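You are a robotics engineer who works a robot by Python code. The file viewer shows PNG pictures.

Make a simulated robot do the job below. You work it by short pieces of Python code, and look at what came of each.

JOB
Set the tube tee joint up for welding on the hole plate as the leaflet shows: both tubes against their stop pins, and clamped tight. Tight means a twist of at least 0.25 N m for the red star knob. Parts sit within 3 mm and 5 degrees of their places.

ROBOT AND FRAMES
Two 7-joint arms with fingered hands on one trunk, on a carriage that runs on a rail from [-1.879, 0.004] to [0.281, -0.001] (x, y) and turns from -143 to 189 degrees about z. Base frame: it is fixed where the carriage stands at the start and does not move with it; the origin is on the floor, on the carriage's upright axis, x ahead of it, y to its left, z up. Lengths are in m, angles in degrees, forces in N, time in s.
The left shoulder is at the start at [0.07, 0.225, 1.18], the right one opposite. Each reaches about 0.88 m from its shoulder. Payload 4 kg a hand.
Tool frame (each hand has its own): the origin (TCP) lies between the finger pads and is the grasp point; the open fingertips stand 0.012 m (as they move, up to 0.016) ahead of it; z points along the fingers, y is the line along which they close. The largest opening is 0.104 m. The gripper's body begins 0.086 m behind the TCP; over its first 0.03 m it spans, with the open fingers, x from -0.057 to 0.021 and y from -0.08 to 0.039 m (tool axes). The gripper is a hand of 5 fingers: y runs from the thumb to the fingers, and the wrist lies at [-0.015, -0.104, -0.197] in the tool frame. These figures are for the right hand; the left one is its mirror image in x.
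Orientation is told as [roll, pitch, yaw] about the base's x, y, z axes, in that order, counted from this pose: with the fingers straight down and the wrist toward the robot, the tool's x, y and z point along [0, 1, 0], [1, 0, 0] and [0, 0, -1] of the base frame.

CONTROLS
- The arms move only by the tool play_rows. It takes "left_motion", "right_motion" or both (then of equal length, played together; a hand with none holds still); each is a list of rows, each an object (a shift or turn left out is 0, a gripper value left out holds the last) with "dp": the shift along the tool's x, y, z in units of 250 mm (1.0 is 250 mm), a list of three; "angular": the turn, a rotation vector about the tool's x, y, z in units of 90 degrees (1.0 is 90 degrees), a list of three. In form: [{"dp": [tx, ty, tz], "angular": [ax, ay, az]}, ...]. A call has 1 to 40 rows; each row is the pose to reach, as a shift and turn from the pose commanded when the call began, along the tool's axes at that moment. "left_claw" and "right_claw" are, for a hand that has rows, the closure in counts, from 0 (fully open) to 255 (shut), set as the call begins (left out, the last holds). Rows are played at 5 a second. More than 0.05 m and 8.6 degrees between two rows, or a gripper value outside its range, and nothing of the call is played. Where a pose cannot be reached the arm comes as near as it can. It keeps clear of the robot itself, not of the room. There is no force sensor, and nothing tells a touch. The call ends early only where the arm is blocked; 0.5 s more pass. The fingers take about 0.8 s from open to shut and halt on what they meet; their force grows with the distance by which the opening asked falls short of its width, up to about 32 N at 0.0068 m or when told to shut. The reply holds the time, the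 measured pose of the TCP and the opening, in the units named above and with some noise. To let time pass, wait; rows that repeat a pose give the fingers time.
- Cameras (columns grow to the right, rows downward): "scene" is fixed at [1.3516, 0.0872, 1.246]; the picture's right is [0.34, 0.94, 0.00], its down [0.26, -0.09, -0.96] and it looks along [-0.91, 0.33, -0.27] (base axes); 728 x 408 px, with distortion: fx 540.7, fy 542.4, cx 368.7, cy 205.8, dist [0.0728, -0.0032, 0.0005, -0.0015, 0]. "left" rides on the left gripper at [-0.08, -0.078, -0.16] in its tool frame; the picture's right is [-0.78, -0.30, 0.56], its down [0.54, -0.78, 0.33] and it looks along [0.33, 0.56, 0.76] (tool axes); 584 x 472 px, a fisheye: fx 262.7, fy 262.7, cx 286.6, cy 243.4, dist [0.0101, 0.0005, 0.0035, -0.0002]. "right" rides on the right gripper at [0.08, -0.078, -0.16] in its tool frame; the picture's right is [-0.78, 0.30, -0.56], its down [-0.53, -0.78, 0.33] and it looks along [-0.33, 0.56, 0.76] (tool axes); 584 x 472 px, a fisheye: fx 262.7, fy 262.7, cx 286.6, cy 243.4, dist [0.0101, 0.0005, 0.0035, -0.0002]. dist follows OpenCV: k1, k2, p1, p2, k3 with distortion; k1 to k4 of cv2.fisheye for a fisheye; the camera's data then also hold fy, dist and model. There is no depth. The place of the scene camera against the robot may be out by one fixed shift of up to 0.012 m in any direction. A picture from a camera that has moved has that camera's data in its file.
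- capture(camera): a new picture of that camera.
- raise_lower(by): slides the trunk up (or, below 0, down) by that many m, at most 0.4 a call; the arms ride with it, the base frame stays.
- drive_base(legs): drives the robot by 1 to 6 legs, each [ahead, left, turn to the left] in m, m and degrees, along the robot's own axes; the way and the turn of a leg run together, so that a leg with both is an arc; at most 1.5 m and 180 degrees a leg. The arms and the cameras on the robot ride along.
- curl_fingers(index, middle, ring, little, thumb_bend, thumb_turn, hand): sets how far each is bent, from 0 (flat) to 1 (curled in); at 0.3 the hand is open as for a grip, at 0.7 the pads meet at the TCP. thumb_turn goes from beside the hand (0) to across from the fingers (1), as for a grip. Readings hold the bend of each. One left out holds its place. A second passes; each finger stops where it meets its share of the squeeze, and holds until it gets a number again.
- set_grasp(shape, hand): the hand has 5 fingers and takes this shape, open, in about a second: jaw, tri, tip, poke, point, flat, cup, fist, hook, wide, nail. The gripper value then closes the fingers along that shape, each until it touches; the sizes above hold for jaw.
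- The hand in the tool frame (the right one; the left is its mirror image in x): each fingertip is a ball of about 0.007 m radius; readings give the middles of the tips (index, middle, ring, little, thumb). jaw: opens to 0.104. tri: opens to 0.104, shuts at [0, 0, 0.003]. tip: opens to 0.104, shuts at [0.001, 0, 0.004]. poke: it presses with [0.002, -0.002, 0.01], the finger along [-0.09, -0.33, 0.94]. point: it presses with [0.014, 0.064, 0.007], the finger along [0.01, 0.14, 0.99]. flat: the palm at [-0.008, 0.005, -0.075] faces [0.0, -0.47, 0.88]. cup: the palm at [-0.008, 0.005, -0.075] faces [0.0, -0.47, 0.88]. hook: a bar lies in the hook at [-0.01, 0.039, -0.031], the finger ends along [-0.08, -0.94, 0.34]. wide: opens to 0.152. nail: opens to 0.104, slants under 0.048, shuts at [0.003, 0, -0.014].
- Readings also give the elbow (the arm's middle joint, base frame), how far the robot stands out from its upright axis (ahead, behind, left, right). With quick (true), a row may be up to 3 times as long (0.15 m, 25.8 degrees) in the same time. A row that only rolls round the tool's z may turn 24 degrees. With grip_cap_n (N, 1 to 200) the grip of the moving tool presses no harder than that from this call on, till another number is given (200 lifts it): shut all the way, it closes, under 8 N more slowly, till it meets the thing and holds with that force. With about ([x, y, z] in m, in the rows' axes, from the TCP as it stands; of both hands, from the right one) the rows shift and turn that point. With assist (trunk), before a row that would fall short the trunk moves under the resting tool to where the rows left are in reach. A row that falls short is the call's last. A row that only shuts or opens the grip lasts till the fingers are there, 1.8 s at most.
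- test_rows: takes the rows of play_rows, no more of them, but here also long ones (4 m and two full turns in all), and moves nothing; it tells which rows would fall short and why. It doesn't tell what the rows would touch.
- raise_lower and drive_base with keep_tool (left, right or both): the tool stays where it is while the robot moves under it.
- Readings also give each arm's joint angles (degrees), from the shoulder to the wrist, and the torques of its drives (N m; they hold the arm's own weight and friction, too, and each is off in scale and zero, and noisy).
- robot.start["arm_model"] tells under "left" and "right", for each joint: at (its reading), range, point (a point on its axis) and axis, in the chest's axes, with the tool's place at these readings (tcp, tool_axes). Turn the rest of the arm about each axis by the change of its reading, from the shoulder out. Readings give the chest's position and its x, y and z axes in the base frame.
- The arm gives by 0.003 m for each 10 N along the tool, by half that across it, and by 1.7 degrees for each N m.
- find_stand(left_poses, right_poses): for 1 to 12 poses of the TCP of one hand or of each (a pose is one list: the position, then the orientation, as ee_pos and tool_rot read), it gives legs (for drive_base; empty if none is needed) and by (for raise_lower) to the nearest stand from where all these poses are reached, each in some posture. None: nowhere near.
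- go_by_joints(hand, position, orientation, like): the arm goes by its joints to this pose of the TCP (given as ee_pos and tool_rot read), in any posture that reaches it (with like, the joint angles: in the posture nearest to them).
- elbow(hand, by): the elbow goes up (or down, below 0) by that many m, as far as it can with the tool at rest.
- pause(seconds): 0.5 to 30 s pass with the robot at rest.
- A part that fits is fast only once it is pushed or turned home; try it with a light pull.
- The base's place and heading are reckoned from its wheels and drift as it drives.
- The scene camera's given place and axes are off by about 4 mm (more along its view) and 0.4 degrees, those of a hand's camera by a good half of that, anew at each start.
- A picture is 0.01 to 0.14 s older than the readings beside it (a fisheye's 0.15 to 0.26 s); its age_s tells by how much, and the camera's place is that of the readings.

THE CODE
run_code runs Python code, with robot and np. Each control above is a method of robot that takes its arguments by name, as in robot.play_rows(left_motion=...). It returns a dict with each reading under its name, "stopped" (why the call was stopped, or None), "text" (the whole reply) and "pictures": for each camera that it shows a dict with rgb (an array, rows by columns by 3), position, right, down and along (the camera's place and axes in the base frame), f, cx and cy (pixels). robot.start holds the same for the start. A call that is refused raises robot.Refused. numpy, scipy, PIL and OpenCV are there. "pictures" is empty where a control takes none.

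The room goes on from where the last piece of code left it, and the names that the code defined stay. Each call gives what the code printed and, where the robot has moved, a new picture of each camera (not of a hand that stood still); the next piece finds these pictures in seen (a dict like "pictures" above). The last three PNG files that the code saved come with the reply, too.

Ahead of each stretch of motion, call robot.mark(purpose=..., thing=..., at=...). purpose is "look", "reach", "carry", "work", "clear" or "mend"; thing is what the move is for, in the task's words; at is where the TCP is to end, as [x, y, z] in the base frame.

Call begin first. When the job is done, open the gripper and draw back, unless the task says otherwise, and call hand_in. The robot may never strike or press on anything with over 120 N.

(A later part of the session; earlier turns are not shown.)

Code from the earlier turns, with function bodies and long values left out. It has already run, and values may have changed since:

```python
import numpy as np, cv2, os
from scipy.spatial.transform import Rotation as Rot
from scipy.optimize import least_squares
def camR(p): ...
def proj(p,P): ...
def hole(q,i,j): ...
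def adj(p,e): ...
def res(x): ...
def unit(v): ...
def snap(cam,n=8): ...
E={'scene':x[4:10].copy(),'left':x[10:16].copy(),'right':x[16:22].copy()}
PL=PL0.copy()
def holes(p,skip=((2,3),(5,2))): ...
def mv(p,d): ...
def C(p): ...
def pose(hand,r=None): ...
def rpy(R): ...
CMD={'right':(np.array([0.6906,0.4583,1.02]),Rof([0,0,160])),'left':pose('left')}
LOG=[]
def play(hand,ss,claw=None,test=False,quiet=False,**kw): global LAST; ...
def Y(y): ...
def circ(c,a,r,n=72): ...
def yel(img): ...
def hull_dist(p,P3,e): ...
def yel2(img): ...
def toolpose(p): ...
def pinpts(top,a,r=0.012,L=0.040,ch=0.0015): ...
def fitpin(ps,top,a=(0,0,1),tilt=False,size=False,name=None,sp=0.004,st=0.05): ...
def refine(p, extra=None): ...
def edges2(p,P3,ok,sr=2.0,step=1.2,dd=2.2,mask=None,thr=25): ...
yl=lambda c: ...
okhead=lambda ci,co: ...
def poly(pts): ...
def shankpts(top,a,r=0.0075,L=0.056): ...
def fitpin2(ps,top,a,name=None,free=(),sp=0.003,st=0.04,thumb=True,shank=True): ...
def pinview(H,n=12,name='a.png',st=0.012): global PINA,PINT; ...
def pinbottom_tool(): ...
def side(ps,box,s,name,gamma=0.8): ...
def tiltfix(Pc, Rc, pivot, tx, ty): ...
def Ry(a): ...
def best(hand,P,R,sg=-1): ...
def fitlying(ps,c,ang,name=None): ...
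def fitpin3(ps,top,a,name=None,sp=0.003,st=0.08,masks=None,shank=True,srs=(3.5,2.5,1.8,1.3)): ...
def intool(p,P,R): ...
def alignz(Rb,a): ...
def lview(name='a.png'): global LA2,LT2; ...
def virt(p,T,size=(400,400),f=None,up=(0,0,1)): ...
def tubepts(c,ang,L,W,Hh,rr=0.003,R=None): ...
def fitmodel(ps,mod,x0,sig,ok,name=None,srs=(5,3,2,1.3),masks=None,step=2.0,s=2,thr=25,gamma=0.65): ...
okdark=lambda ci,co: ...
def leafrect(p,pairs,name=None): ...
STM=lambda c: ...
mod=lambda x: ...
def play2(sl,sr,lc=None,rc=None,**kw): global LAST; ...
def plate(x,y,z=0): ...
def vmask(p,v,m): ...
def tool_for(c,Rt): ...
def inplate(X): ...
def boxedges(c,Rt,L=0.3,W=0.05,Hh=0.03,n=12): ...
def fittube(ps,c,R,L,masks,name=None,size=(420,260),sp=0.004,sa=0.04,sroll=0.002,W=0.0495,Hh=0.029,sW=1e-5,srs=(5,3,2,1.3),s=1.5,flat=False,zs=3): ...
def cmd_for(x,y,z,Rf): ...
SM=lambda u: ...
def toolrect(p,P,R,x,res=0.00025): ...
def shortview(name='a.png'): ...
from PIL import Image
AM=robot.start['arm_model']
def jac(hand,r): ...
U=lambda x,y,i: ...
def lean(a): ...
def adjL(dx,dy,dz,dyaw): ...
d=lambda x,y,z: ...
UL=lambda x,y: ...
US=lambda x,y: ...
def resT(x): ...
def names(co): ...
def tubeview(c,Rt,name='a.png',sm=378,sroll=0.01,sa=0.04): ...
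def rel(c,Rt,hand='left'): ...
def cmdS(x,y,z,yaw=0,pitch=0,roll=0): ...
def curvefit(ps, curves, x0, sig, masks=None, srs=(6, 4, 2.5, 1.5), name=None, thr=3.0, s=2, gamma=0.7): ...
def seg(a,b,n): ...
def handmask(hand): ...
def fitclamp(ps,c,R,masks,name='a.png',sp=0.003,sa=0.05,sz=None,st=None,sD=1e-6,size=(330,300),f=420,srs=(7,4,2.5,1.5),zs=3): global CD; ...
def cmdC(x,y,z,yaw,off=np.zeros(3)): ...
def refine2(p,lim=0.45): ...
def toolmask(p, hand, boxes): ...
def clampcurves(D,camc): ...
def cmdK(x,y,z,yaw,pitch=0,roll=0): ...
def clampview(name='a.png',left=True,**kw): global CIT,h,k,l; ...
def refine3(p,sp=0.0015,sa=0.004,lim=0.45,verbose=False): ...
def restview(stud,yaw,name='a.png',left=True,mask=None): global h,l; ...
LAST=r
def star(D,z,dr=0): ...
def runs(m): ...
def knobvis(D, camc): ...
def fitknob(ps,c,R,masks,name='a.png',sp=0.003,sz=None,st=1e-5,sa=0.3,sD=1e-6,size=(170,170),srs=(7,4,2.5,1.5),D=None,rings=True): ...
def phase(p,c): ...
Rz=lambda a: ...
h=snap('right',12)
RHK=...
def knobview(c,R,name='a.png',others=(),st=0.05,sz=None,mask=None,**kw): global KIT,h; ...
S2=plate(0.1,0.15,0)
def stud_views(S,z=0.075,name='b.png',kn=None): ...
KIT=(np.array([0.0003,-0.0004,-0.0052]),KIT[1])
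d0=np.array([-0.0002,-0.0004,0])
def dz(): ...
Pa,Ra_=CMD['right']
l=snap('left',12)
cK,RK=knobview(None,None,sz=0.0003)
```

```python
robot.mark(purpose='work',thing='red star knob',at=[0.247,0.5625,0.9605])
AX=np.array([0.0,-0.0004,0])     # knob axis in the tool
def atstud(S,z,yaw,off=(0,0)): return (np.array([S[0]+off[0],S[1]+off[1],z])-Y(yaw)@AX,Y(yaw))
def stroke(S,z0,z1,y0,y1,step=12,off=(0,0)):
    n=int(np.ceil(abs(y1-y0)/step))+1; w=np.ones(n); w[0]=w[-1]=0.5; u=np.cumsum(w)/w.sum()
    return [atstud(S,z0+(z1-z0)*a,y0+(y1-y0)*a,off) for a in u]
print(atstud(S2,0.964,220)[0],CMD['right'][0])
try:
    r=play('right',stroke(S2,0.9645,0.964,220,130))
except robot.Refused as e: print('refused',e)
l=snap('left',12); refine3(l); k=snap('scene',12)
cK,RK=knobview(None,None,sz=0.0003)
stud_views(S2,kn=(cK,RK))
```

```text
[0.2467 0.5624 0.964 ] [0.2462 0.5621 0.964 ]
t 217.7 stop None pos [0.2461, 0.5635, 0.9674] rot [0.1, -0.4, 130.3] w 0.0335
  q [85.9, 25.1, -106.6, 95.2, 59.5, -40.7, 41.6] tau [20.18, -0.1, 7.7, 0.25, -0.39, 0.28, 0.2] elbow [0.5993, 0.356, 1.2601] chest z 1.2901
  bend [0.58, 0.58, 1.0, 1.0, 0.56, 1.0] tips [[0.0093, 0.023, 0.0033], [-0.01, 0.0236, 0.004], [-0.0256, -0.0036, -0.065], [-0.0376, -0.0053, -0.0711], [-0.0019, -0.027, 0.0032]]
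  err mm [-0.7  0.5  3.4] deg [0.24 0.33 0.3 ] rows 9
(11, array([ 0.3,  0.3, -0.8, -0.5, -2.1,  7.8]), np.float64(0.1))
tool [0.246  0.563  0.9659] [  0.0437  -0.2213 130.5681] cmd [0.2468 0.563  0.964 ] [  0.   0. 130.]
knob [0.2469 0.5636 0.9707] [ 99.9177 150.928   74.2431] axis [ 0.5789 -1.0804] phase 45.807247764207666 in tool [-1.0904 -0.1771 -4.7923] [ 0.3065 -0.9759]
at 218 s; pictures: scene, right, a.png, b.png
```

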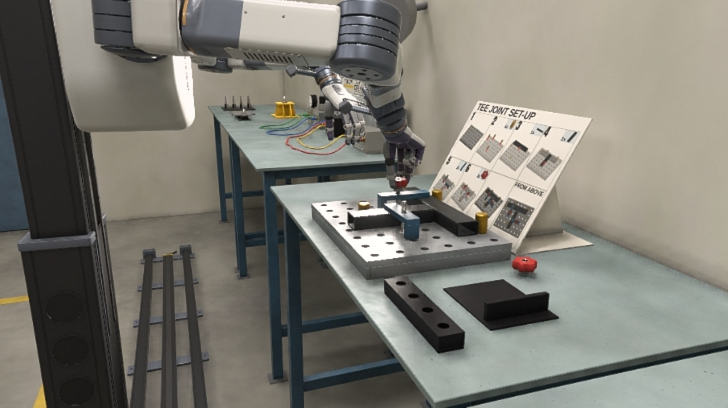

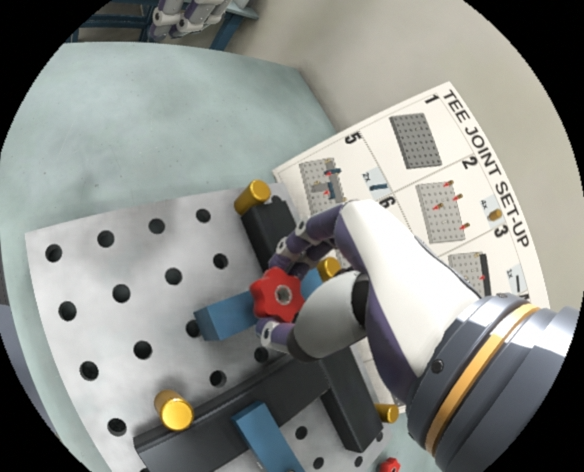

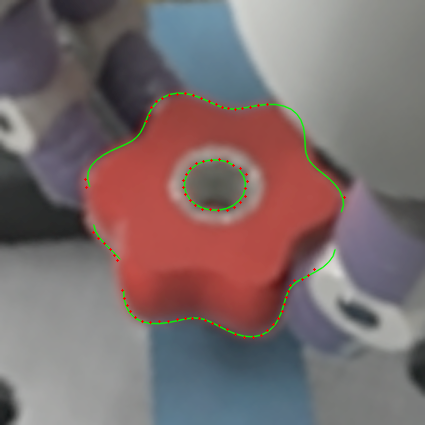

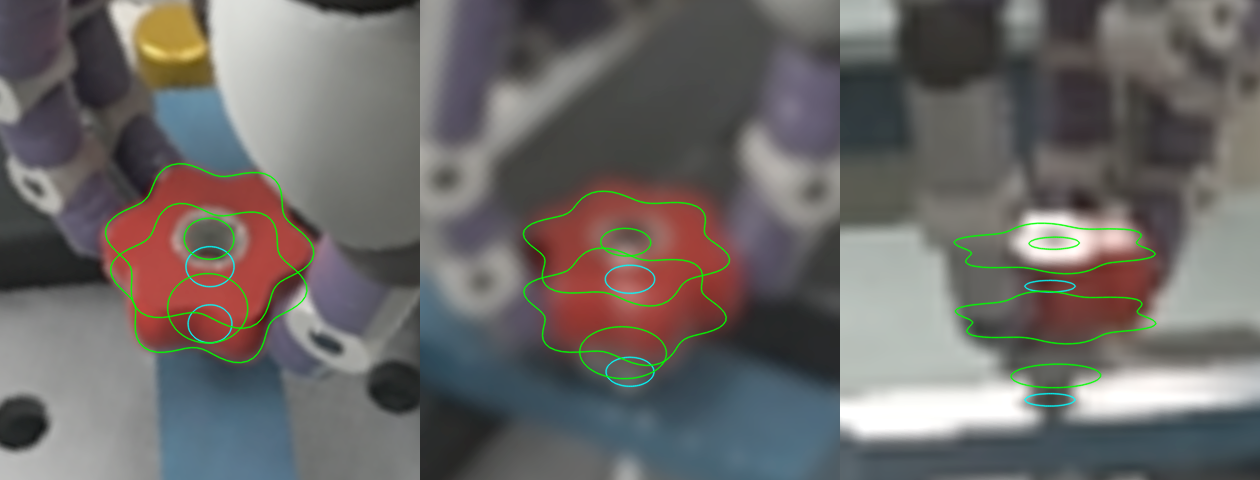

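```python
def knobz(S,z,ph,ps,ms,name='a.png',free=1e-5):
    c,R,_=fitknob([C(p) for p in ps],S+[0,0,z],Rz(ph),ms,name,sp=free,sz=0.003,st=1e-5)
    return inplate(c).round(2),round(np.degrees(np.arctan2(R[1,0],R[0,0])),1)
print('90:',knobz(S2,0.075,46,[h],[RHK]))
r=play('right',stroke(S2,0.964,0.9635,130,40))
l=snap('left',12); refine3(l); k=snap('scene',12)
cK,RK=knobview(None,None,sz=0.0003)
print('180:',knobz(S2,0.075,np.degrees(np.arctan2(RK[1,0],RK[0,0])),[h],[RHK]))
stud_views(S2,kn=(cK,RK))
```

```text
90: (array([100.  , 150.  ,  75.67]), np.float64(45.4))
t 219.8 stop None pos [0.2469, 0.5631, 0.9666] rot [0.3, 0.0, 40.3] w 0.0335
  q [76.0, 4.3, -94.3, 81.9, 45.9, -103.6, 122.7] tau [19.43, -2.73, 6.74, 1.52, 0.0, -0.17, 0.12] elbow [0.4788, 0.3806, 1.2106] chest z 1.2905
  bend [0.58, 0.58, 1.0, 1.0, 0.58, 1.0] tips [[0.0093, 0.023, 0.0033], [-0.01, 0.0236, 0.004], [-0.0256, -0.0036, -0.065], [-0.0376, -0.0053, -0.0711], [-0.0012, -0.0259, 0.0028]]
  err mm [-0.4  0.2  3.1] deg [0.23 0.19 0.3 ] rows 9
(5, array([ 1.8, -1.2, -0.3, -2.2, -2.9,  3.8]), np.float64(1.38))
tool [0.249  0.5627 0.9666] [ 0.0922  0.0057 40.4901] cmd [0.2473 0.5629 0.9635] [ 0.  0. 40.]
knob [0.2492 0.562  0.9719] [102.1942 149.336   75.4237] axis [-3.6076  0.0198] phase -44.02764487136543 in tool [-0.6529 -0.296  -5.3058] [ 2.4494 -2.7364]
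180: (array([100.  , 150.  ,  79.57]), np.float64(-45.3))
at 220 s; pictures: scene, right, a.png, b.png
```

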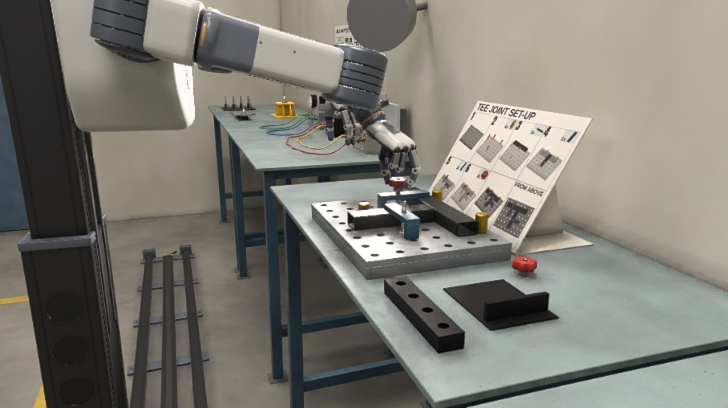

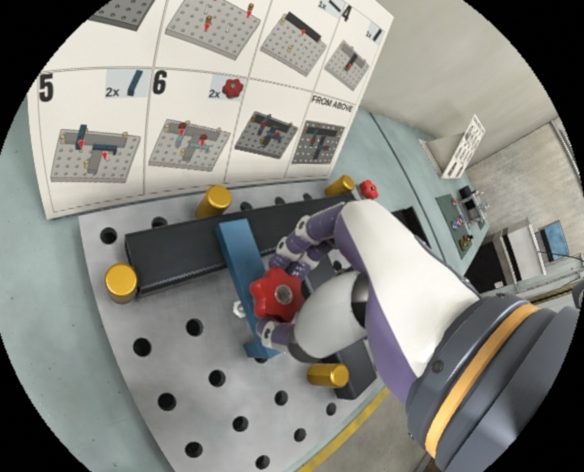

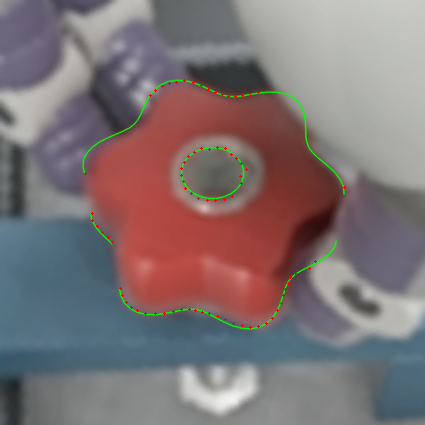

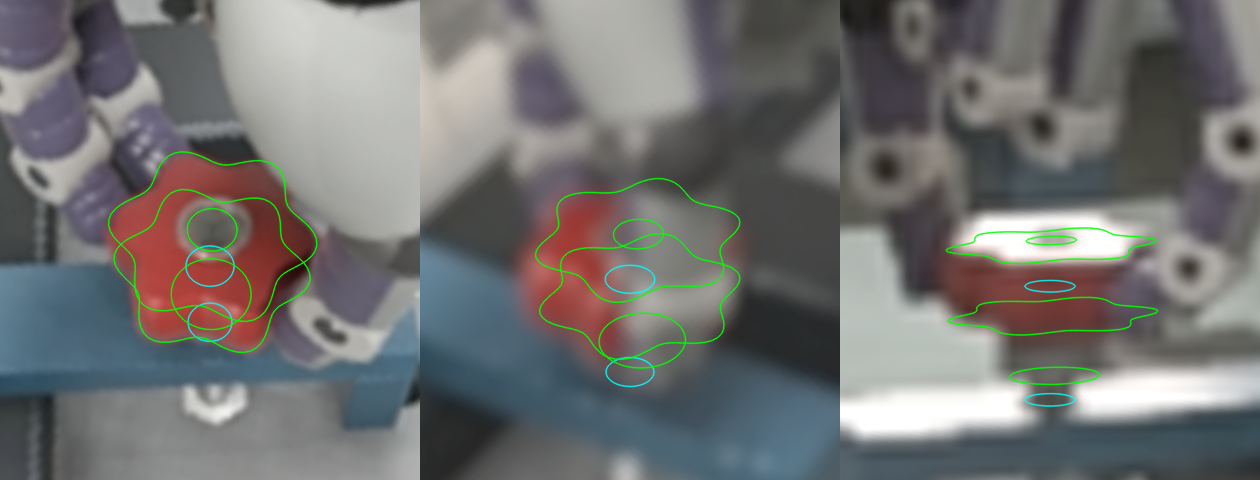

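```python
def refine4(p,sp=0.0015,sa=0.004,sy=0.03,lim=0.45):
    # like refine3, but allows for a picture taken while the hand was still rolling
    a=adj(p,E[p['cam']]); p.pop('d',None); P=pose(p['cam'])[0]
    Rc=camR(a)
    def dd(x):
        # roll about the upright through the TCP, expressed as a small camera move
        return x[:6]+x[6]*G
    eps=1e-4; tgtR=Rot.from_rotvec([0,0,eps]).as_matrix(); X=np.array([hole(PL,i,j) for i in (0,3,7) for j in (0,5)]+[P])
    want=proj(a,P+(X-P)@tgtR)
    G=least_squares(lambda d:((proj(mv(a,d*eps),X)-want)/eps).ravel(),np.zeros(6)).x
    for outer in range(2):
        holes(p)
        if len(p['holes'])<3: return None
        for it in range(8):
            ks=list(p['holes']); H=np.array([hole(PL,*q) for q in ks]); uv=np.array([p['holes'][q] for q in ks]); d0=np.zeros(7)
            for sc in (3.,1.,0.2):
                def res(d):
                    rr=((proj(mv(a,dd(d)),H)-uv)/sc).ravel(); return np.r_[np.sign(rr)*np.sqrt(np.log1p(rr*rr))*sc/0.2,d[:3]/sp,d[3:6]/sa,d[6]/sy]
                d0=least_squares(res,d0,x_scale=1e-3).x
            p['d']=dd(d0); e=np.linalg.norm(proj(C(p),H)-uv,axis=1)
            if e.max()<lim or len(e)<=5: break
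            del p['holes'][ks[int(np.argmax(e))]]
    return len(ks),(d0[:6]*1000).round(1),np.degrees(d0[6]).round(2),np.sqrt(np.mean(e**2)).round(2)
print(refine4(h)); print('180:',knobz(S2,0.075,-45,[h],[RHK]))
Pa,Ra_=CMD['right']
r=play('right',[(Pa,Ra_)]+stroke(S2,0.9645,0.9662,40,220,step=20)+[atstud(S2,0.9662,220)],claw=125)
RHO=poly([(238,340),(245,376),(300,368),(400,330),(400,190),(330,195),(280,222),(270,255),(285,268),(305,268),(330,275),(298,305),(290,325),(255,330)])
def freeknob(S,z,ph,name='a.png'):
    global h,l,k
    h=snap('right',12); print(refine4(h)); k=snap('scene',12)
    a=knobz(S,z,ph,[h],[RHO],name); b=knobz(S,z,ph,[h],[RHO],None,free=0.001)
    print('on axis',a,'free',b,'tool z',toolpose(h)[0][2].round(4))
    return a
a=freeknob(S2,0.075,135)
stud_views(S2,kn=(S2+[0,0,a[0][2]/1000],Rz(a[1])))
```

```text
(8, array([ 0.6, -0.4, -1.6,  2.3, -1. ,  0.3]), np.float64(1.8), np.float64(0.1))
180: (array([100.  , 150.  ,  75.48]), np.float64(-43.1))
t 223.6 stop None pos [0.2478, 0.5615, 0.9668] rot [0.1, -0.2, -140.2] w 0.0528
  q [76.9, 7.4, -88.9, 49.2, 117.9, -84.1, -96.7] tau [25.72, -1.26, 6.05, 1.54, 0.91, 0.09, 0.26] elbow [0.4984, 0.3802, 1.2177] chest z 1.2924
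  bend [0.49, 0.5, 0.95, 0.96, 0.5, 1.0] tips [[0.0089, 0.0334, 0.004], [-0.0088, 0.0331, 0.004], [-0.0251, -0.0072, -0.0552], [-0.0369, -0.0084, -0.0621], [0.0006, -0.035, 0.003]]
  err mm [ 1.1 -0.9  0.6] deg [-0.21  0.09 -0.2 ] rows 12
(9, array([ 0.4, -0.3, -0.5, -0.8,  0.3,  0.2]), np.float64(0.02), np.float64(0.11))
on axis (array([100.  , 150.  ,  75.09]), np.float64(135.5)) free (array([ 99.55, 150.17,  74.46]), np.float64(135.5)) tool z 0.9658
at 224 s; pictures: scene, right, a.png, b.png
```

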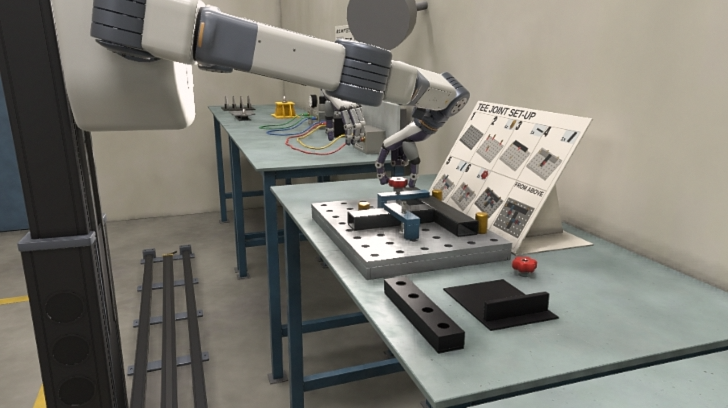

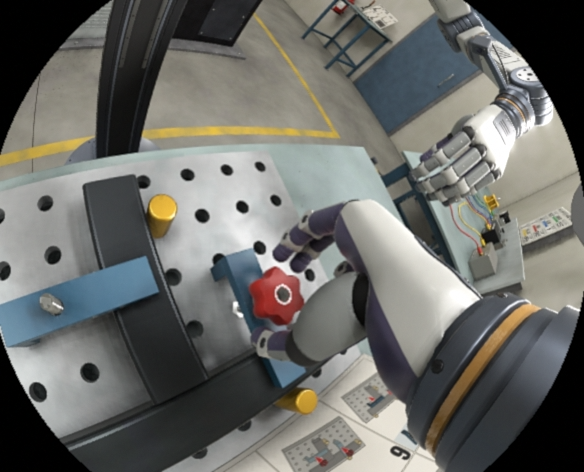

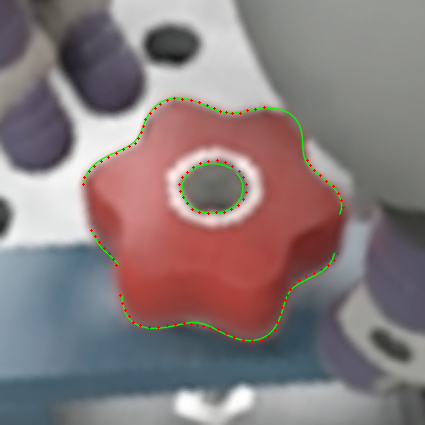

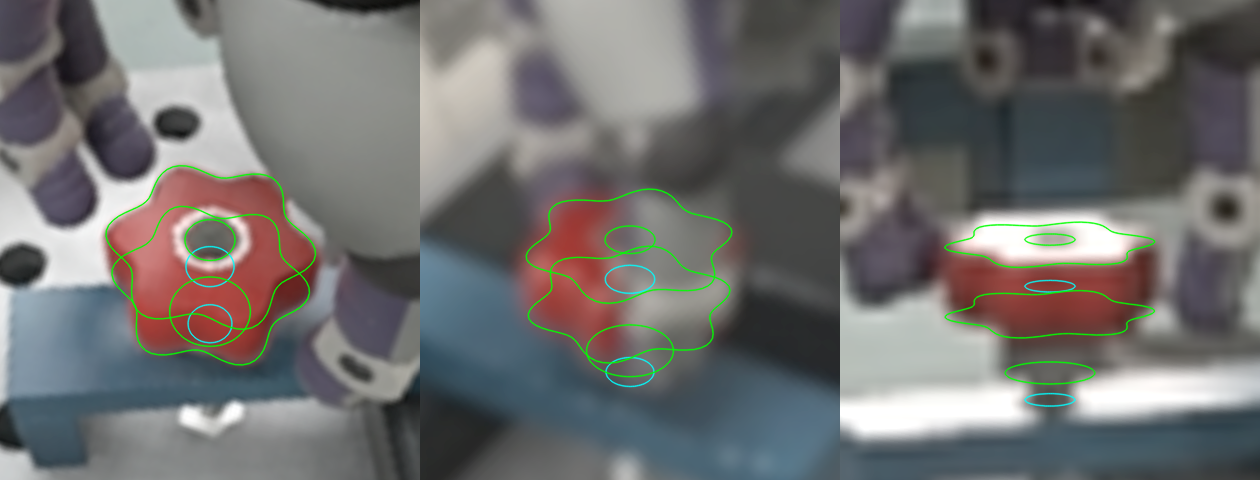

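```python
def cycle(S,ztop,y0,y1,step=20,back=True,hold=2,drop=0.00075,pre=0.001,off=(0,0)):
    z=PL[2]+ztop-0.0052
    Pa,Ra_=CMD['right']
    r=play('right',[(Pa,Ra_)]*hold+stroke(S,z-pre,z-pre-drop,y0,y1,step,off),claw=255,quiet=True); t1=r['t']
    print('  turned t',t1,r['right_ee_pos'],r['right_tool_rot'],r['right_width'],'tau',r['right_joint torques'],'tips',np.round(np.array(r['right_fingertips'])[[0,1,4]]*1000,1).tolist())
    hh=snap('right',8); o=refine4(hh); Pt,Rt=toolpose(hh); yw=rpy(Rt)[2]
    a=knobz(S,ztop-drop,yw-85,[hh],[RHK],'b.png'); print('  gripped',o,a,'phase in hand',round((a[1]-yw+30)%60-30,1))
    if back and not r['stopped']:
        Pa,Ra_=CMD['right']
        r=play('right',[(Pa,Ra_)]+stroke(S,z-drop,z-drop,y1,y0,step,off),claw=125,quiet=True); print('  back t',r['t'],r['right_ee_pos'])
    return r
r=cycle(S2,0.0751,220,40)
a=freeknob(S2,0.0744,135)
```

```text
err mm [-0.5  0.1  0.6] deg [ 0.13 -0.15 -0.  ] rows 12
  turned t 227.1 [0.2468, 0.563, 0.9652] [0.0, -0.2, 40.0] 0.0337 tau [23.14, -1.13, 7.83, 1.08, -0.77, -0.45, 0.26] tips [[8.5, 23.2, 3.8], [-9.1, 24.1, 3.1], [-0.5, -26.2, 3.4]]
  gripped (7, array([-0.5,  0.2,  0.3,  2. ,  2.3,  0.5]), np.float64(1.19), np.float64(0.13)) (array([100.  , 150.  ,  74.44]), np.float64(-43.1)) phase in hand -24.4
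  err mm [-0.1  0.1  0.1] deg [0.09 0.21 0.1 ] rows 11
  back t 230.9 [0.2466, 0.5625, 0.9657]
(9, array([ 0.4, -1.2,  0.3, -2.2, -2.4,  0.9]), np.float64(-0.14), np.float64(0.11))
on axis (array([100.  , 150.  ,  74.22]), np.float64(135.7)) free (array([ 99.51, 150.15,  73.5 ]), np.float64(135.9)) tool z 0.9658
at 231 s; pictures: scene, b.png, a.png
```

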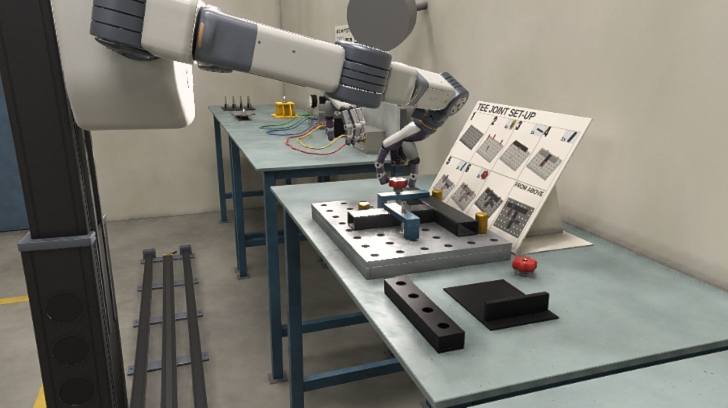

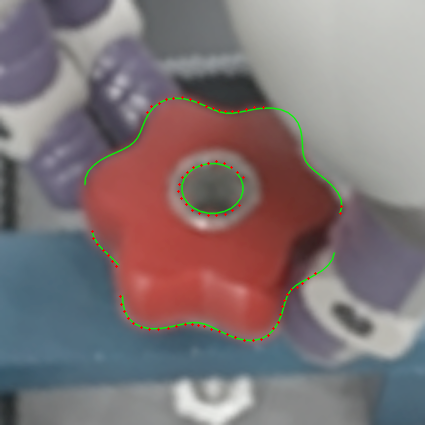

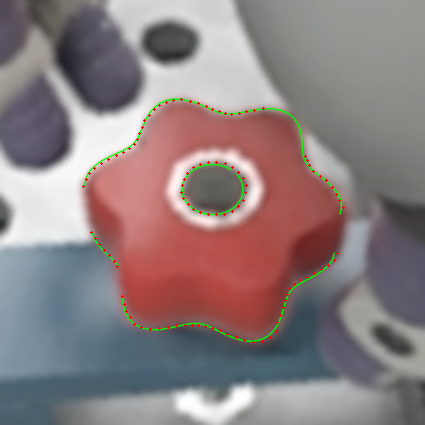

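```python
zt=0.0743
for i in range(2):
    r=cycle(S2,zt,220,40)
    a=freeknob(S2,zt-0.00078,135); zt-=0.00078
    if r['stopped'] or abs(a[1]-135.5)>6: break
l=snap('left',12); refine3(l)
stud_views(S2,z=0.06,kn=(S2+[0,0,a[0][2]/1000],Rz(a[1])))
```

```text
err mm [-0.5 -0.   1.2] deg [ 0.26 -0.31 -0.1 ] rows 12
  turned t 234.8 [0.2468, 0.5629, 0.965] [0.0, -0.4, 39.9] 0.0334 tau [21.71, -1.49, 7.4, 0.49, -0.55, -0.17, 0.24] tips [[9.4, 22.7, 4.4], [-9.3, 24.5, 4.4], [-0.7, -26.6, 2.8]]
  gripped (7, array([ 0.5, -0.4, -0.1,  1. ,  1.9,  0.6]), np.float64(2.94), np.float64(0.12)) (array([100.  , 150.  ,  74.08]), np.float64(-38.7)) phase in hand -21.7
  err mm [-0.  -0.5  0.4] deg [-0.27  0.17  0.  ] rows 11
  back t 238.6 [0.2467, 0.5619, 0.9652]
(8, array([-0. ,  0.6, -0.3,  0.5,  3.1, -0.8]), np.float64(-1.02), np.float64(0.07))
on axis (array([100.  , 150.  ,  74.87]), np.float64(137.2)) free (array([ 99.22, 150.  ,  73.82]), np.float64(137.3)) tool z 0.9654
  err mm [-0.   0.2  2.2] deg [0.38 0.32 0.5 ] rows 12
  turned t 242.5 [0.2473, 0.5631, 0.9652] [0.5, 0.0, 40.5] 0.0335 tau [21.23, -2.41, 7.11, 0.43, -0.75, -0.04, 0.29] tips [[9.4, 22.9, 4.0], [-8.3, 24.3, 3.6], [-0.7, -26.0, 2.6]]
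  gripped (8, array([ 0. ,  0.5, -0.6,  1.3,  0.1,  1.9]), np.float64(4.69), np.float64(0.05)) (array([100. , 150. ,  73.2]), np.float64(-35.1)) phase in hand -20.2
  err mm [-0.1 -1.4  0.5] deg [ 0.01  0.14 -0.1 ] rows 11
  back t 246.2 [0.2466, 0.561, 0.9645]
(9, array([-0.5, -0. , -1.9,  1. ,  2.9,  0. ]), np.float64(-0.04), np.float64(0.1))
on axis (array([100.  , 150.  ,  72.79]), np.float64(140.1)) free (array([ 99.49, 150.15,  72.12]), np.float64(140.1)) tool z 0.9636
at 246 s; pictures: scene, a.png, b.png
```

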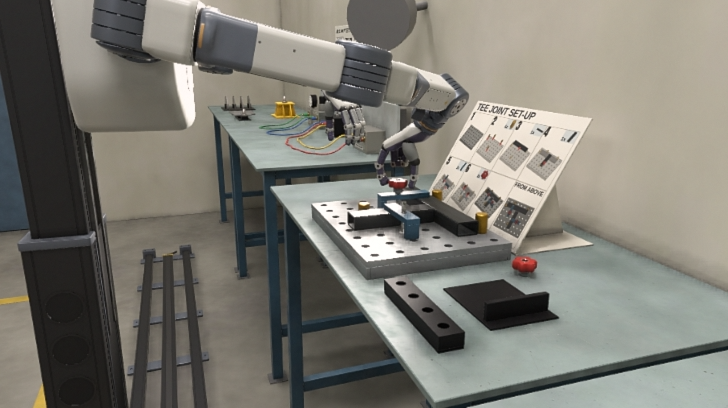

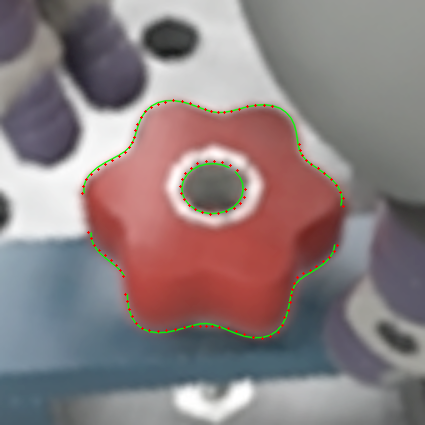

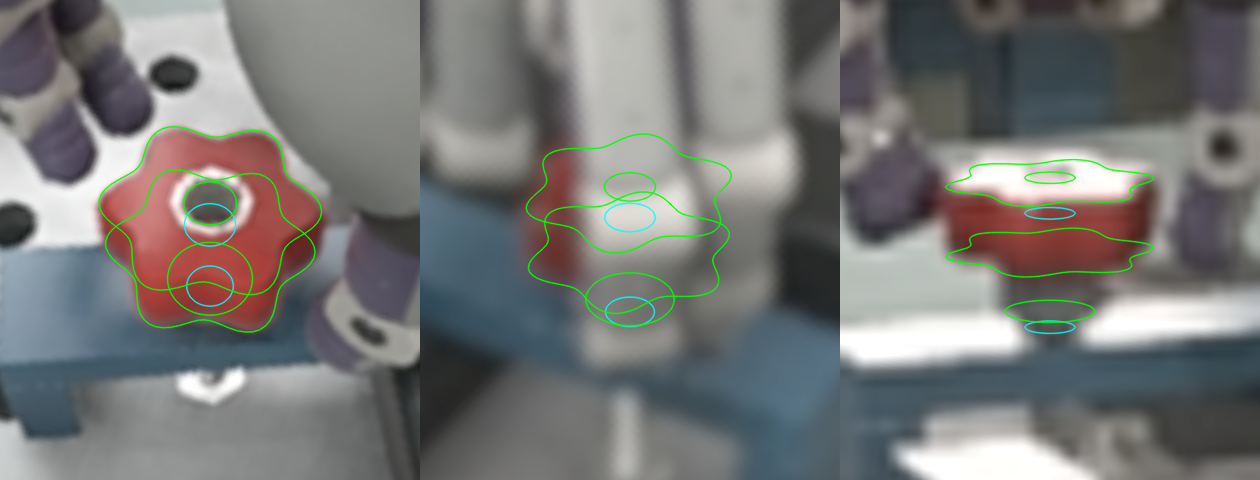

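```python
def cycle(S,ztop,y0,y1,step=20,back=True,hold=2,drop=0.00075,pre=0.0005,off=(0,0),yb=None):
    z=PL[2]+ztop-0.0052
    r=play('right',[atstud(S,z,y0,off)]*hold+stroke(S,z-pre,z-pre-drop,y0,y1,step,off),claw=255,quiet=True); t1=r['t']
    print('  turned t',t1,r['right_ee_pos'],r['right_tool_rot'],r['right_width'],'tau',r['right_joint torques'],'tips',np.round(np.array(r['right_fingertips'])[[0,1,4]]*1000,1).tolist())
    hh=snap('right',8); o=refine4(hh); Pt,Rt=toolpose(hh); yw=rpy(Rt)[2]
    a=knobz(S,ztop-drop,yw-84,[hh],[RHK],'b.png'); pih=(a[1]-yw+54)%60-30; print('  gripped',o,a,'slip in hand',round(pih,1))
    r['slip']=pih
    if back and not r['stopped'] and abs(pih)<7:
        Pa,Ra_=CMD['right']
        r=play('right',[(Pa,Ra_)]+stroke(S,z-drop,z-drop,y1,yb or y0,step,off),claw=125,quiet=True); print('  back t',r['t'],r['right_ee_pos']); r['slip']=pih
    return r
zt=0.0728
for i in range(3):
    r=cycle(S2,zt,224,42)
    if r['stopped'] or abs(r['slip'])>=7: break
    a=freeknob(S2,zt-0.00075,140); zt-=0.00075
    if abs(a[1]-140)>6: break
l=snap('left',12); refine3(l)
stud_views(S2,z=0.06,kn=(S2+[0,0,a[0][2]/1000],Rz(a[1])))
```

```text
err mm [ 1.   0.5 -0. ] deg [ 0.3   0.27 -0.1 ] rows 13
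  turned t 249.4 [0.2483, 0.5634, 0.9628] [0.4, 0.0, 41.9] 0.0325 tau [23.51, -3.78, 8.49, 1.35, -1.4, 0.22, 0.48] tips [[8.5, 23.5, 3.7], [-9.5, 23.2, 3.6], [-2.5, -25.5, 2.7]]
  gripped (7, array([ 0.8,  0.2, -1.2,  2.8, -0. ,  0.5]), np.float64(1.17), np.float64(0.13)) (array([100.  , 150.  ,  72.36]), np.float64(-33.2)) slip in hand 7.7
at 249 s; pictures: scene, right, b.png
```

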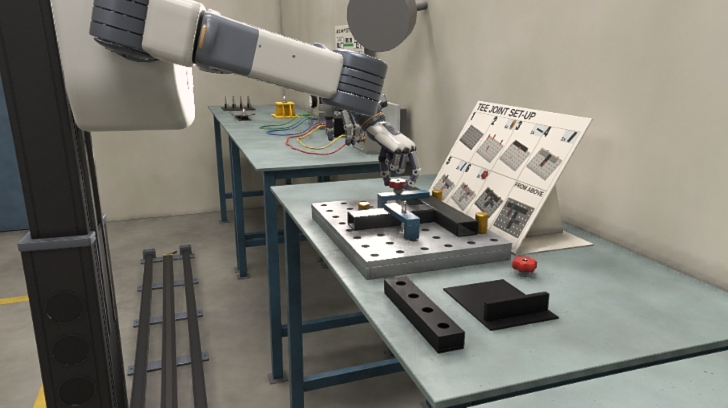

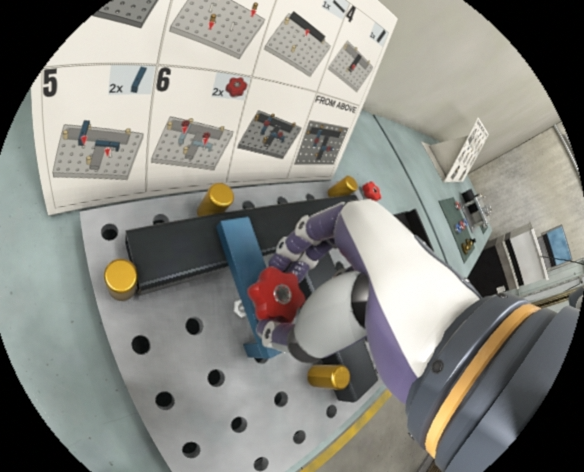

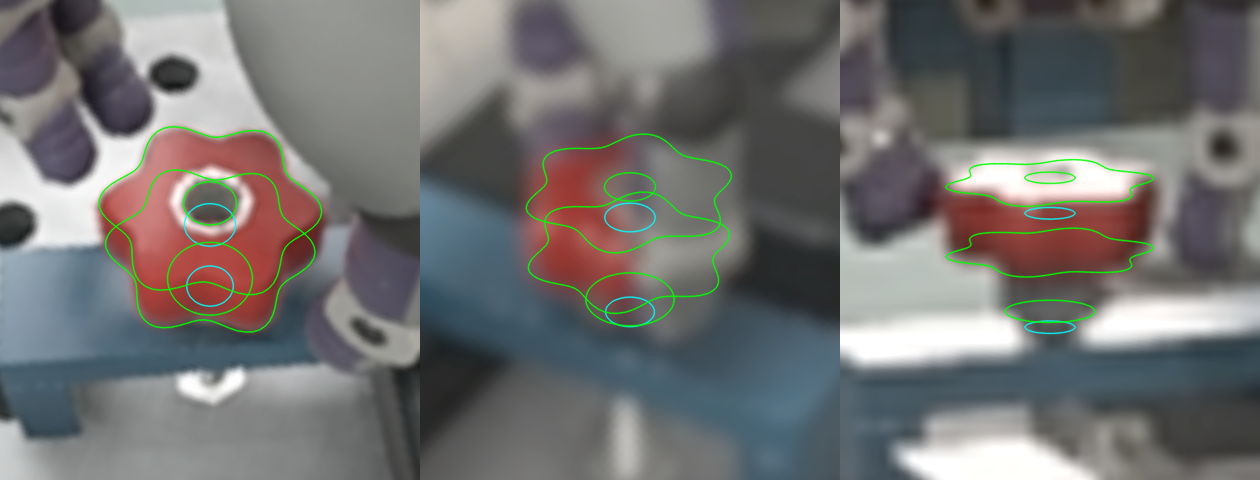

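```python
ends=[x[2] for x in LOG if x[0]=='right' and abs(x[2]['right_tool_rot'][2]-41)<3 and x[2]['t']>215]
for e in ends: print(e['t'],e['right_joint angles'],e['right_joint torques'])
def wrench(r,ref):
    J=jac('right',r); d=np.array(r['right_joint torques'])-ref; wt=1/np.array([1,1,0.8,0.6,0.2,0.2,0.06])
    A=np.vstack([J.T*wt[:,None],np.diag([1/8,1/8,1/8,1/0.1,1/0.1,1/1.])]); w=np.linalg.lstsq(A,np.r_[d*wt,np.zeros(6)],rcond=None)[0]
    return w.round(2),np.sqrt(np.diag(np.linalg.inv(A.T@A))).round(2)
ref=np.mean([e['right_joint torques'] for e in ends[:-1]],0)
for e in ends: print(wrench(e,ref))
print(jac('right',ends[-1]).round(2))
k=snap('scene',24)
T=S2+[0,0,0.05]; q=C(k); v_=virt(q,T,(600,420),f=np.linalg.norm(q['position']-T)/0.00012); im=v_['rgb'].copy()
for zz in (0.0418,0.0448): cv2.polylines(im,[np.round(proj(v_,circ(S2+[0,0,zz],[0,0,1],0.010))*8).astype(np.int32)],True,(0,255,0),1,cv2.LINE_AA,3)
Image.fromarray(im).save('a.png')
```

```text
219.8 [76.0, 4.3, -94.3, 81.9, 45.9, -103.6, 122.7] [19.43, -2.73, 6.74, 1.52, 0.0, -0.17, 0.12]
227.1 [79.3, 3.7, -98.4, 81.5, 50.5, -101.5, 125.0] [23.14, -1.13, 7.83, 1.08, -0.77, -0.45, 0.26]
234.8 [79.4, 3.6, -98.6, 81.6, 50.4, -101.5, 125.2] [21.71, -1.49, 7.4, 0.49, -0.55, -0.17, 0.24]
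242.5 [79.1, 4.0, -98.6, 82.0, 50.0, -100.9, 125.3] [21.23, -2.41, 7.11, 0.43, -0.75, -0.04, 0.29]
249.4 [74.3, 4.9, -92.9, 82.6, 43.2, -103.6, 120.7] [23.51, -3.78, 8.49, 1.35, -1.4, 0.22, 0.48]
(array([-0.5 , -2.  , -1.74,  0.01, -0.01,  0.04]), array([0.87, 1.07, 1.54, 0.1 , 0.1 , 0.1 ]))
(array([ 0.61, -0.06,  2.89,  0.  ,  0.01, -0.01]), array([0.88, 1.06, 1.56, 0.1 , 0.1 , 0.1 ]))
(array([ 0.19,  0.59, -0.2 , -0.01,  0.01, -0.  ]), array([0.88, 1.07, 1.56, 0.1 , 0.1 , 0.1 ]))
(array([-0.42,  1.46, -0.87,  0.01, -0.01, -0.02]), array([0.88, 1.07, 1.56, 0.1 , 0.1 , 0.1 ]))
(array([-2.58,  2.48,  3.65,  0.03, -0.02, -0.1 ]), array([0.87, 1.08, 1.53, 0.1 , 0.1 , 0.1 ]))
[[ 0.02  0.58 -0.17 -0.24 -0.04 -0.21 -0.01]
 [ 0.33  0.19  0.11 -0.23 -0.2   0.07  0.03]
 [ 0.49 -0.06  0.27  0.06 -0.1  -0.04  0.01]
 [ 1.   -0.02  0.16 -0.03 -0.96  0.17  0.44]
 [-0.07 -0.27  0.95  0.28  0.26  0.83  0.41]
 [-0.   -0.96 -0.27  0.96 -0.11  0.52 -0.8 ]]
at 249 s; pictures: a.png
```

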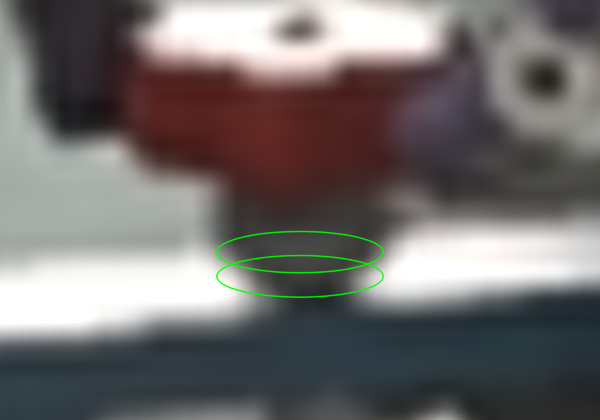

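```python
def turn(S,ztop,y1,step=20,hold=2,pre=0.0005,off=(0,0),**kw):
    Pa,Ra_=CMD['right']; y0=rpy(Ra_)[2]%360; drop=0.0015*(y0-y1)/360; z=PL[2]+ztop-0.0052
    r=play('right',[(Pa,Ra_)]*hold+stroke(S,z-pre,z-pre-drop,y0,y1,step,off),claw=255,quiet=True,**kw)
    print('  turned t',r['t'],r['right_ee_pos'],r['right_tool_rot'],r['right_width'],'tau',r['right_joint torques'],'tips',np.round(np.array(r['right_fingertips'])[[0,1,4]]*1000,1).tolist())
    return gripped(S,ztop-drop)
def gripped(S,zt):
    global h,k
    h=snap('right',8); k=snap('scene',12); o=refine4(h); Pt,Rt=toolpose(h); yw=rpy(Rt)[2]
    c,R,_=fitknob([C(h)],S+[0,0,zt],Rz(phase(C(h),S+[0,0,zt])),[RHK],'a.png',sp=1e-5,sz=0.003); ph=np.degrees(np.arctan2(R[1,0],R[0,0]))
    slip=(ph-yw+54)%60-30; print('  gripped',o,'z',inplate(c)[2].round(2),'phase',round(ph%60,1),'hand yaw in picture',round(yw,1),'lag',round(slip,1))
    return zt,slip
def windback(S,ztop,slip,ymid,step=20,off=(0,0)):
    Pa,Ra_=CMD['right']; y1=rpy(Ra_)[2]%360; y0=y1+slip-2; y0+=60*round((ymid-y0)/60); z=PL[2]+ztop-0.0052
    r=play('right',[(Pa,Ra_)]+stroke(S,z,z,y1,y0,step,off),claw=125,quiet=True); print('  back t',r['t'],'yaw',round(y0,1),r['right_ee_pos'])
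    return r
zt=0.0721; sl=7.7
for i in range(2):
    windback(S2,zt,sl,220)
    zt,sl=turn(S2,zt,42)
    if abs(sl)>7 or LAST['stopped']: break
def gapview(S,name='b.png'):
    k=snap('scene',24); T=S+[0,0,0.05]; q=C(k); v_=virt(q,T,(600,420),f=np.linalg.norm(q['position']-T)/0.00012); im=v_['rgb'].copy()
    cv2.polylines(im,[np.round(proj(v_,circ(S+[0,0,0.0418],[0,0,1],0.010))*8).astype(np.int32)],True,(0,255,0),1,cv2.LINE_AA,3)
    Image.fromarray(im).save(name)
gapview(S2); print(zt,wrench(LAST,ref))
```

```text
err mm [ 0.9 -0.4 -0.3] deg [-0.15  0.28  0.1 ] rows 12
  back t 253.3 yaw 227.7 [0.2476, 0.562, 0.9631]
  err mm [-0.5 -0.4  1.3] deg [0.36 0.19 0.1 ] rows 13
  turned t 257.3 [0.2468, 0.5625, 0.9634] [0.4, -0.1, 42.1] 0.0319 tau [22.86, -2.41, 8.52, 1.51, -1.09, -0.06, 0.41] tips [[9.1, 23.5, 3.9], [-8.7, 23.0, 3.5], [0.1, -25.7, 2.9]]
  gripped None z 72.57 phase 22.9 hand yaw in picture 42.0 lag 4.8
  err mm [ 0.3 -0.6  0.7] deg [0.   0.28 0.27] rows 12
  back t 261.1 yaw 224.8 [0.247, 0.5618, 0.9633]
  err mm [ 0.9 -0.1  1.8] deg [0.36 0.05 0.4 ] rows 13
  turned t 265.1 [0.2482, 0.5628, 0.9631] [0.3, -0.2, 42.4] 0.0329 tau [22.17, -2.58, 7.42, 2.19, -1.15, -0.05, 0.37] tips [[8.8, 23.2, 4.1], [-10.0, 23.7, 3.9], [-1.4, -26.7, 3.7]]
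  gripped (8, array([ 1.6,  0.7, -1.5,  3.5, -1.5,  1.1]), np.float64(1.44), np.float64(0.08)) z 70.85 phase 22.9 hand yaw in picture 43.8 lag 3.1
0.07056447776124862 (array([-1.25,  0.91,  2.67,  0.05, -0.01, -0.05]), array([0.87, 1.09, 1.51, 0.1 , 0.1 , 0.1 ]))
at 265 s; pictures: scene, a.png, b.png
```

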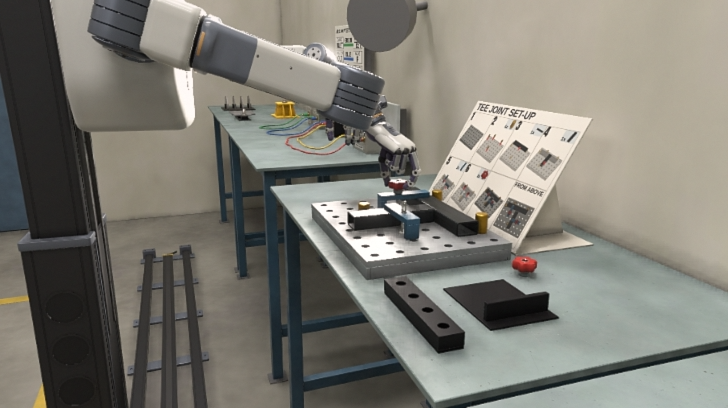

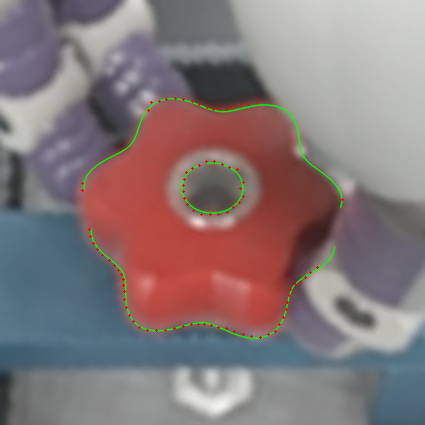

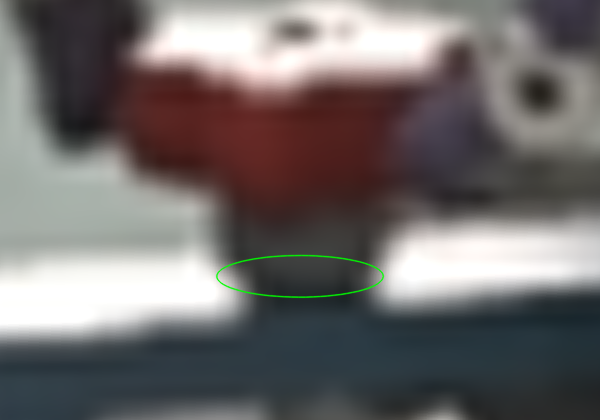

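```python
windback(S2,zt,sl,220)
zt,sl=turn(S2,zt,135,step=15,grip_cap_n=200)
gapview(S2)
```

```text
err mm [-0.  -1.1  0.7] deg [0.   0.   0.08] rows 12
  back t 269.1 yaw 223.1 [0.2467, 0.5613, 0.9625]
  err mm [ 1.6 -0.8  1.1] deg [0.28 0.28 0.1 ] rows 9
  turned t 272.2 [0.2483, 0.5621, 0.9621] [0.0, -0.4, 135.1] 0.0282 tau [21.4, -1.62, 8.69, 2.97, 0.3, 0.57, 0.42] tips [[9.5, 22.4, 4.2], [-8.9, 22.0, 4.2], [0.5, -24.6, 2.9]]
  gripped (11, array([ 0.1,  1. , -0.8, -2. , -3.2,  0.7]), np.float64(2.51), np.float64(0.15)) z 70.73 phase 57.4 hand yaw in picture 137.5 lag 3.8
at 272 s; pictures: scene, right, a.png, b.png
```

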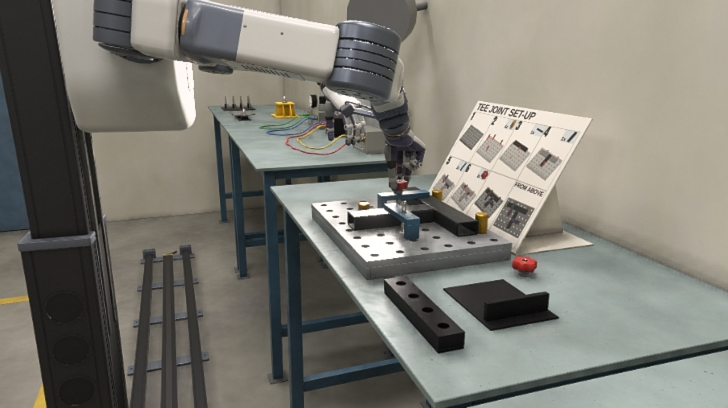

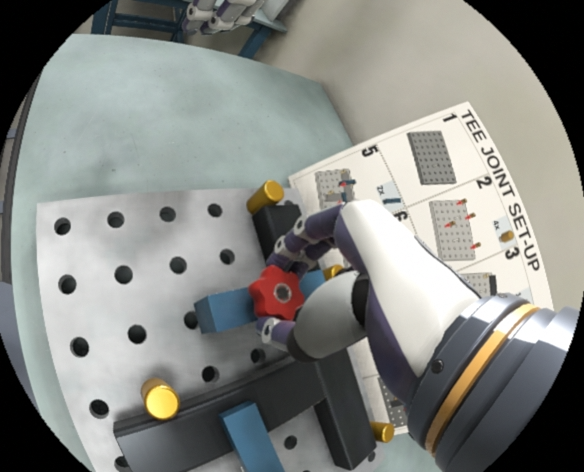

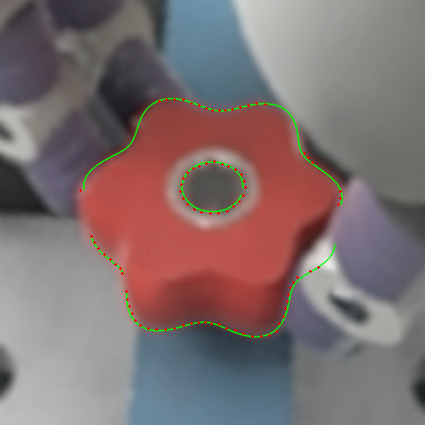

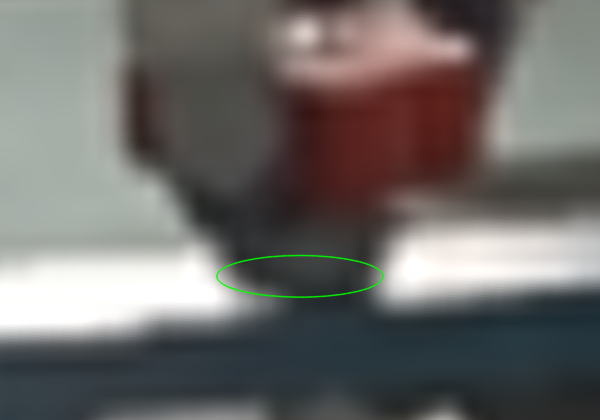

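```python
def frames(hand,q):
    m=AM[hand]; at=np.array(m['at']); ax=[unit(a) for a in m['axis']]; pt=np.array(m['point'],float)
    Rr=np.eye(3); t=np.zeros(3); o=[]
    for i in range(7):
        a=Rr@ax[i]; p=Rr@pt[i]+t; Ri=Rot.from_rotvec(a*np.radians(q[i]-at[i])).as_matrix(); t=Ri@(t-p)+p; Rr=Ri@Rr; o.append((a,p,Rr))
    return o
def regr(q):
    F=frames('right',q); Yg=np.zeros((7,21))
    for j in range(7):
        for i in range(j,7): Yg[j,3*i:3*i+3]=np.cross([0,0,9.81],F[j][0])@F[i][2]
    return Yg
RL_=[x[2] for x in LOG if x[0]=='right']
free=[r_ for r_ in RL_ if r_['right_width']>0.04]
print(len(RL_),len(free))
Q=np.array([r_['right_joint angles'] for r_ in free]); TAU=np.array([r_['right_joint torques'] for r_ in free]); YG=np.array([regr(q) for q in Q])
sgj=np.array([0.8,0.8,0.6,0.5,0.2,0.15,0.06])
def gm(x,Yg): return (Yg@x[:21])*(1+x[21:28])+x[28:35]
fg=least_squares(lambda x:np.r_[((gm(x,YG)-TAU)/sgj).ravel(),x[:21]/1.0,x[21:28]/0.05,x[28:35]/sgj],np.zeros(35)); GX=fg.x
print('rms',np.sqrt(((gm(GX,YG)-TAU)**2).mean(0)).round(2))
def twist(r):
    return wrench(r,gm(GX,regr(r['right_joint angles'])))[0]
for r_ in RL_:
    if r_['t']>210: print(r_['t'],round(r_['right_tool_rot'][2]%360),r_['right_width'],twist(r_),round(r_['right_joint torques'][6]-gm(GX,regr(r_['right_joint angles']))[6],2))
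```

```text
72 23
rms [0.5  0.58 0.39 0.4  0.11 0.09 0.05]
210.4 220 0.0339 [-0.08 -0.05  0.43  0.01 -0.01 -0.03] 0.03
211.5 220 0.0337 [-0.59  0.36  0.74 -0.01  0.01  0.1 ] -0.1
212.4 220 0.0339 [-0.63  0.47 -0.24 -0.    0.    0.03] -0.05
213.2 220 0.0339 [-0.72  0.11  0.05 -0.    0.   -0.  ] -0.01
214.3 220 0.0339 [-0.86 -0.29 -2.03  0.01 -0.   -0.  ] -0.02
215.4 220 0.0337 [-1.56  1.48 -5.94 -0.   -0.01  0.06] -0.17
217.7 130 0.0335 [ 0.65  0.24 -3.1   0.   -0.   -0.04] -0.02
219.8 40 0.0335 [ 0.72 -3.28 -4.31 -0.02 -0.   -0.09] -0.1
223.6 220 0.0528 [ 0.14  0.28  0.16  0.01 -0.01 -0.05] 0.04
227.1 40 0.0337 [ 1.43 -1.76  1.01 -0.01  0.01 -0.14] 0.04
230.9 220 0.0532 [-0.53 -0.33  0.37 -0.    0.    0.07] -0.05
234.8 40 0.0334 [ 1.   -1.14 -2.06 -0.02  0.   -0.13] 0.02
238.6 220 0.0531 [-0.38 -0.04 -1.22 -0.01  0.    0.11] -0.1
242.5 40 0.0335 [ 0.46 -0.25 -2.75 -0.   -0.01 -0.14] 0.06
246.2 220 0.0531 [-0.63 -0.26  0.65 -0.01  0.   -0.04] 0.04
249.4 42 0.0325 [-1.17  1.4   0.77 -0.   -0.01 -0.24] 0.25
253.3 228 0.0531 [-0.16 -0.07 -0.17 -0.   -0.01 -0.08] 0.07
257.3 42 0.0319 [ 0.34  0.28  0.03 -0.02  0.   -0.24] 0.18
261.1 225 0.0526 [-0.06 -0.14  0.26  0.   -0.02 -0.05] 0.06
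265.1 42 0.0329 [ 0.55  0.34 -1.03  0.   -0.01 -0.19] 0.14
269.1 223 0.0531 [-0.58 -0.34 -1.11  0.   -0.   -0.02] 0.01
272.2 135 0.0282 [ 0.11 -4.2   1.27  0.   -0.01 -0.16] 0.2
at 272 s; pictures: none, as the robot has not moved
```

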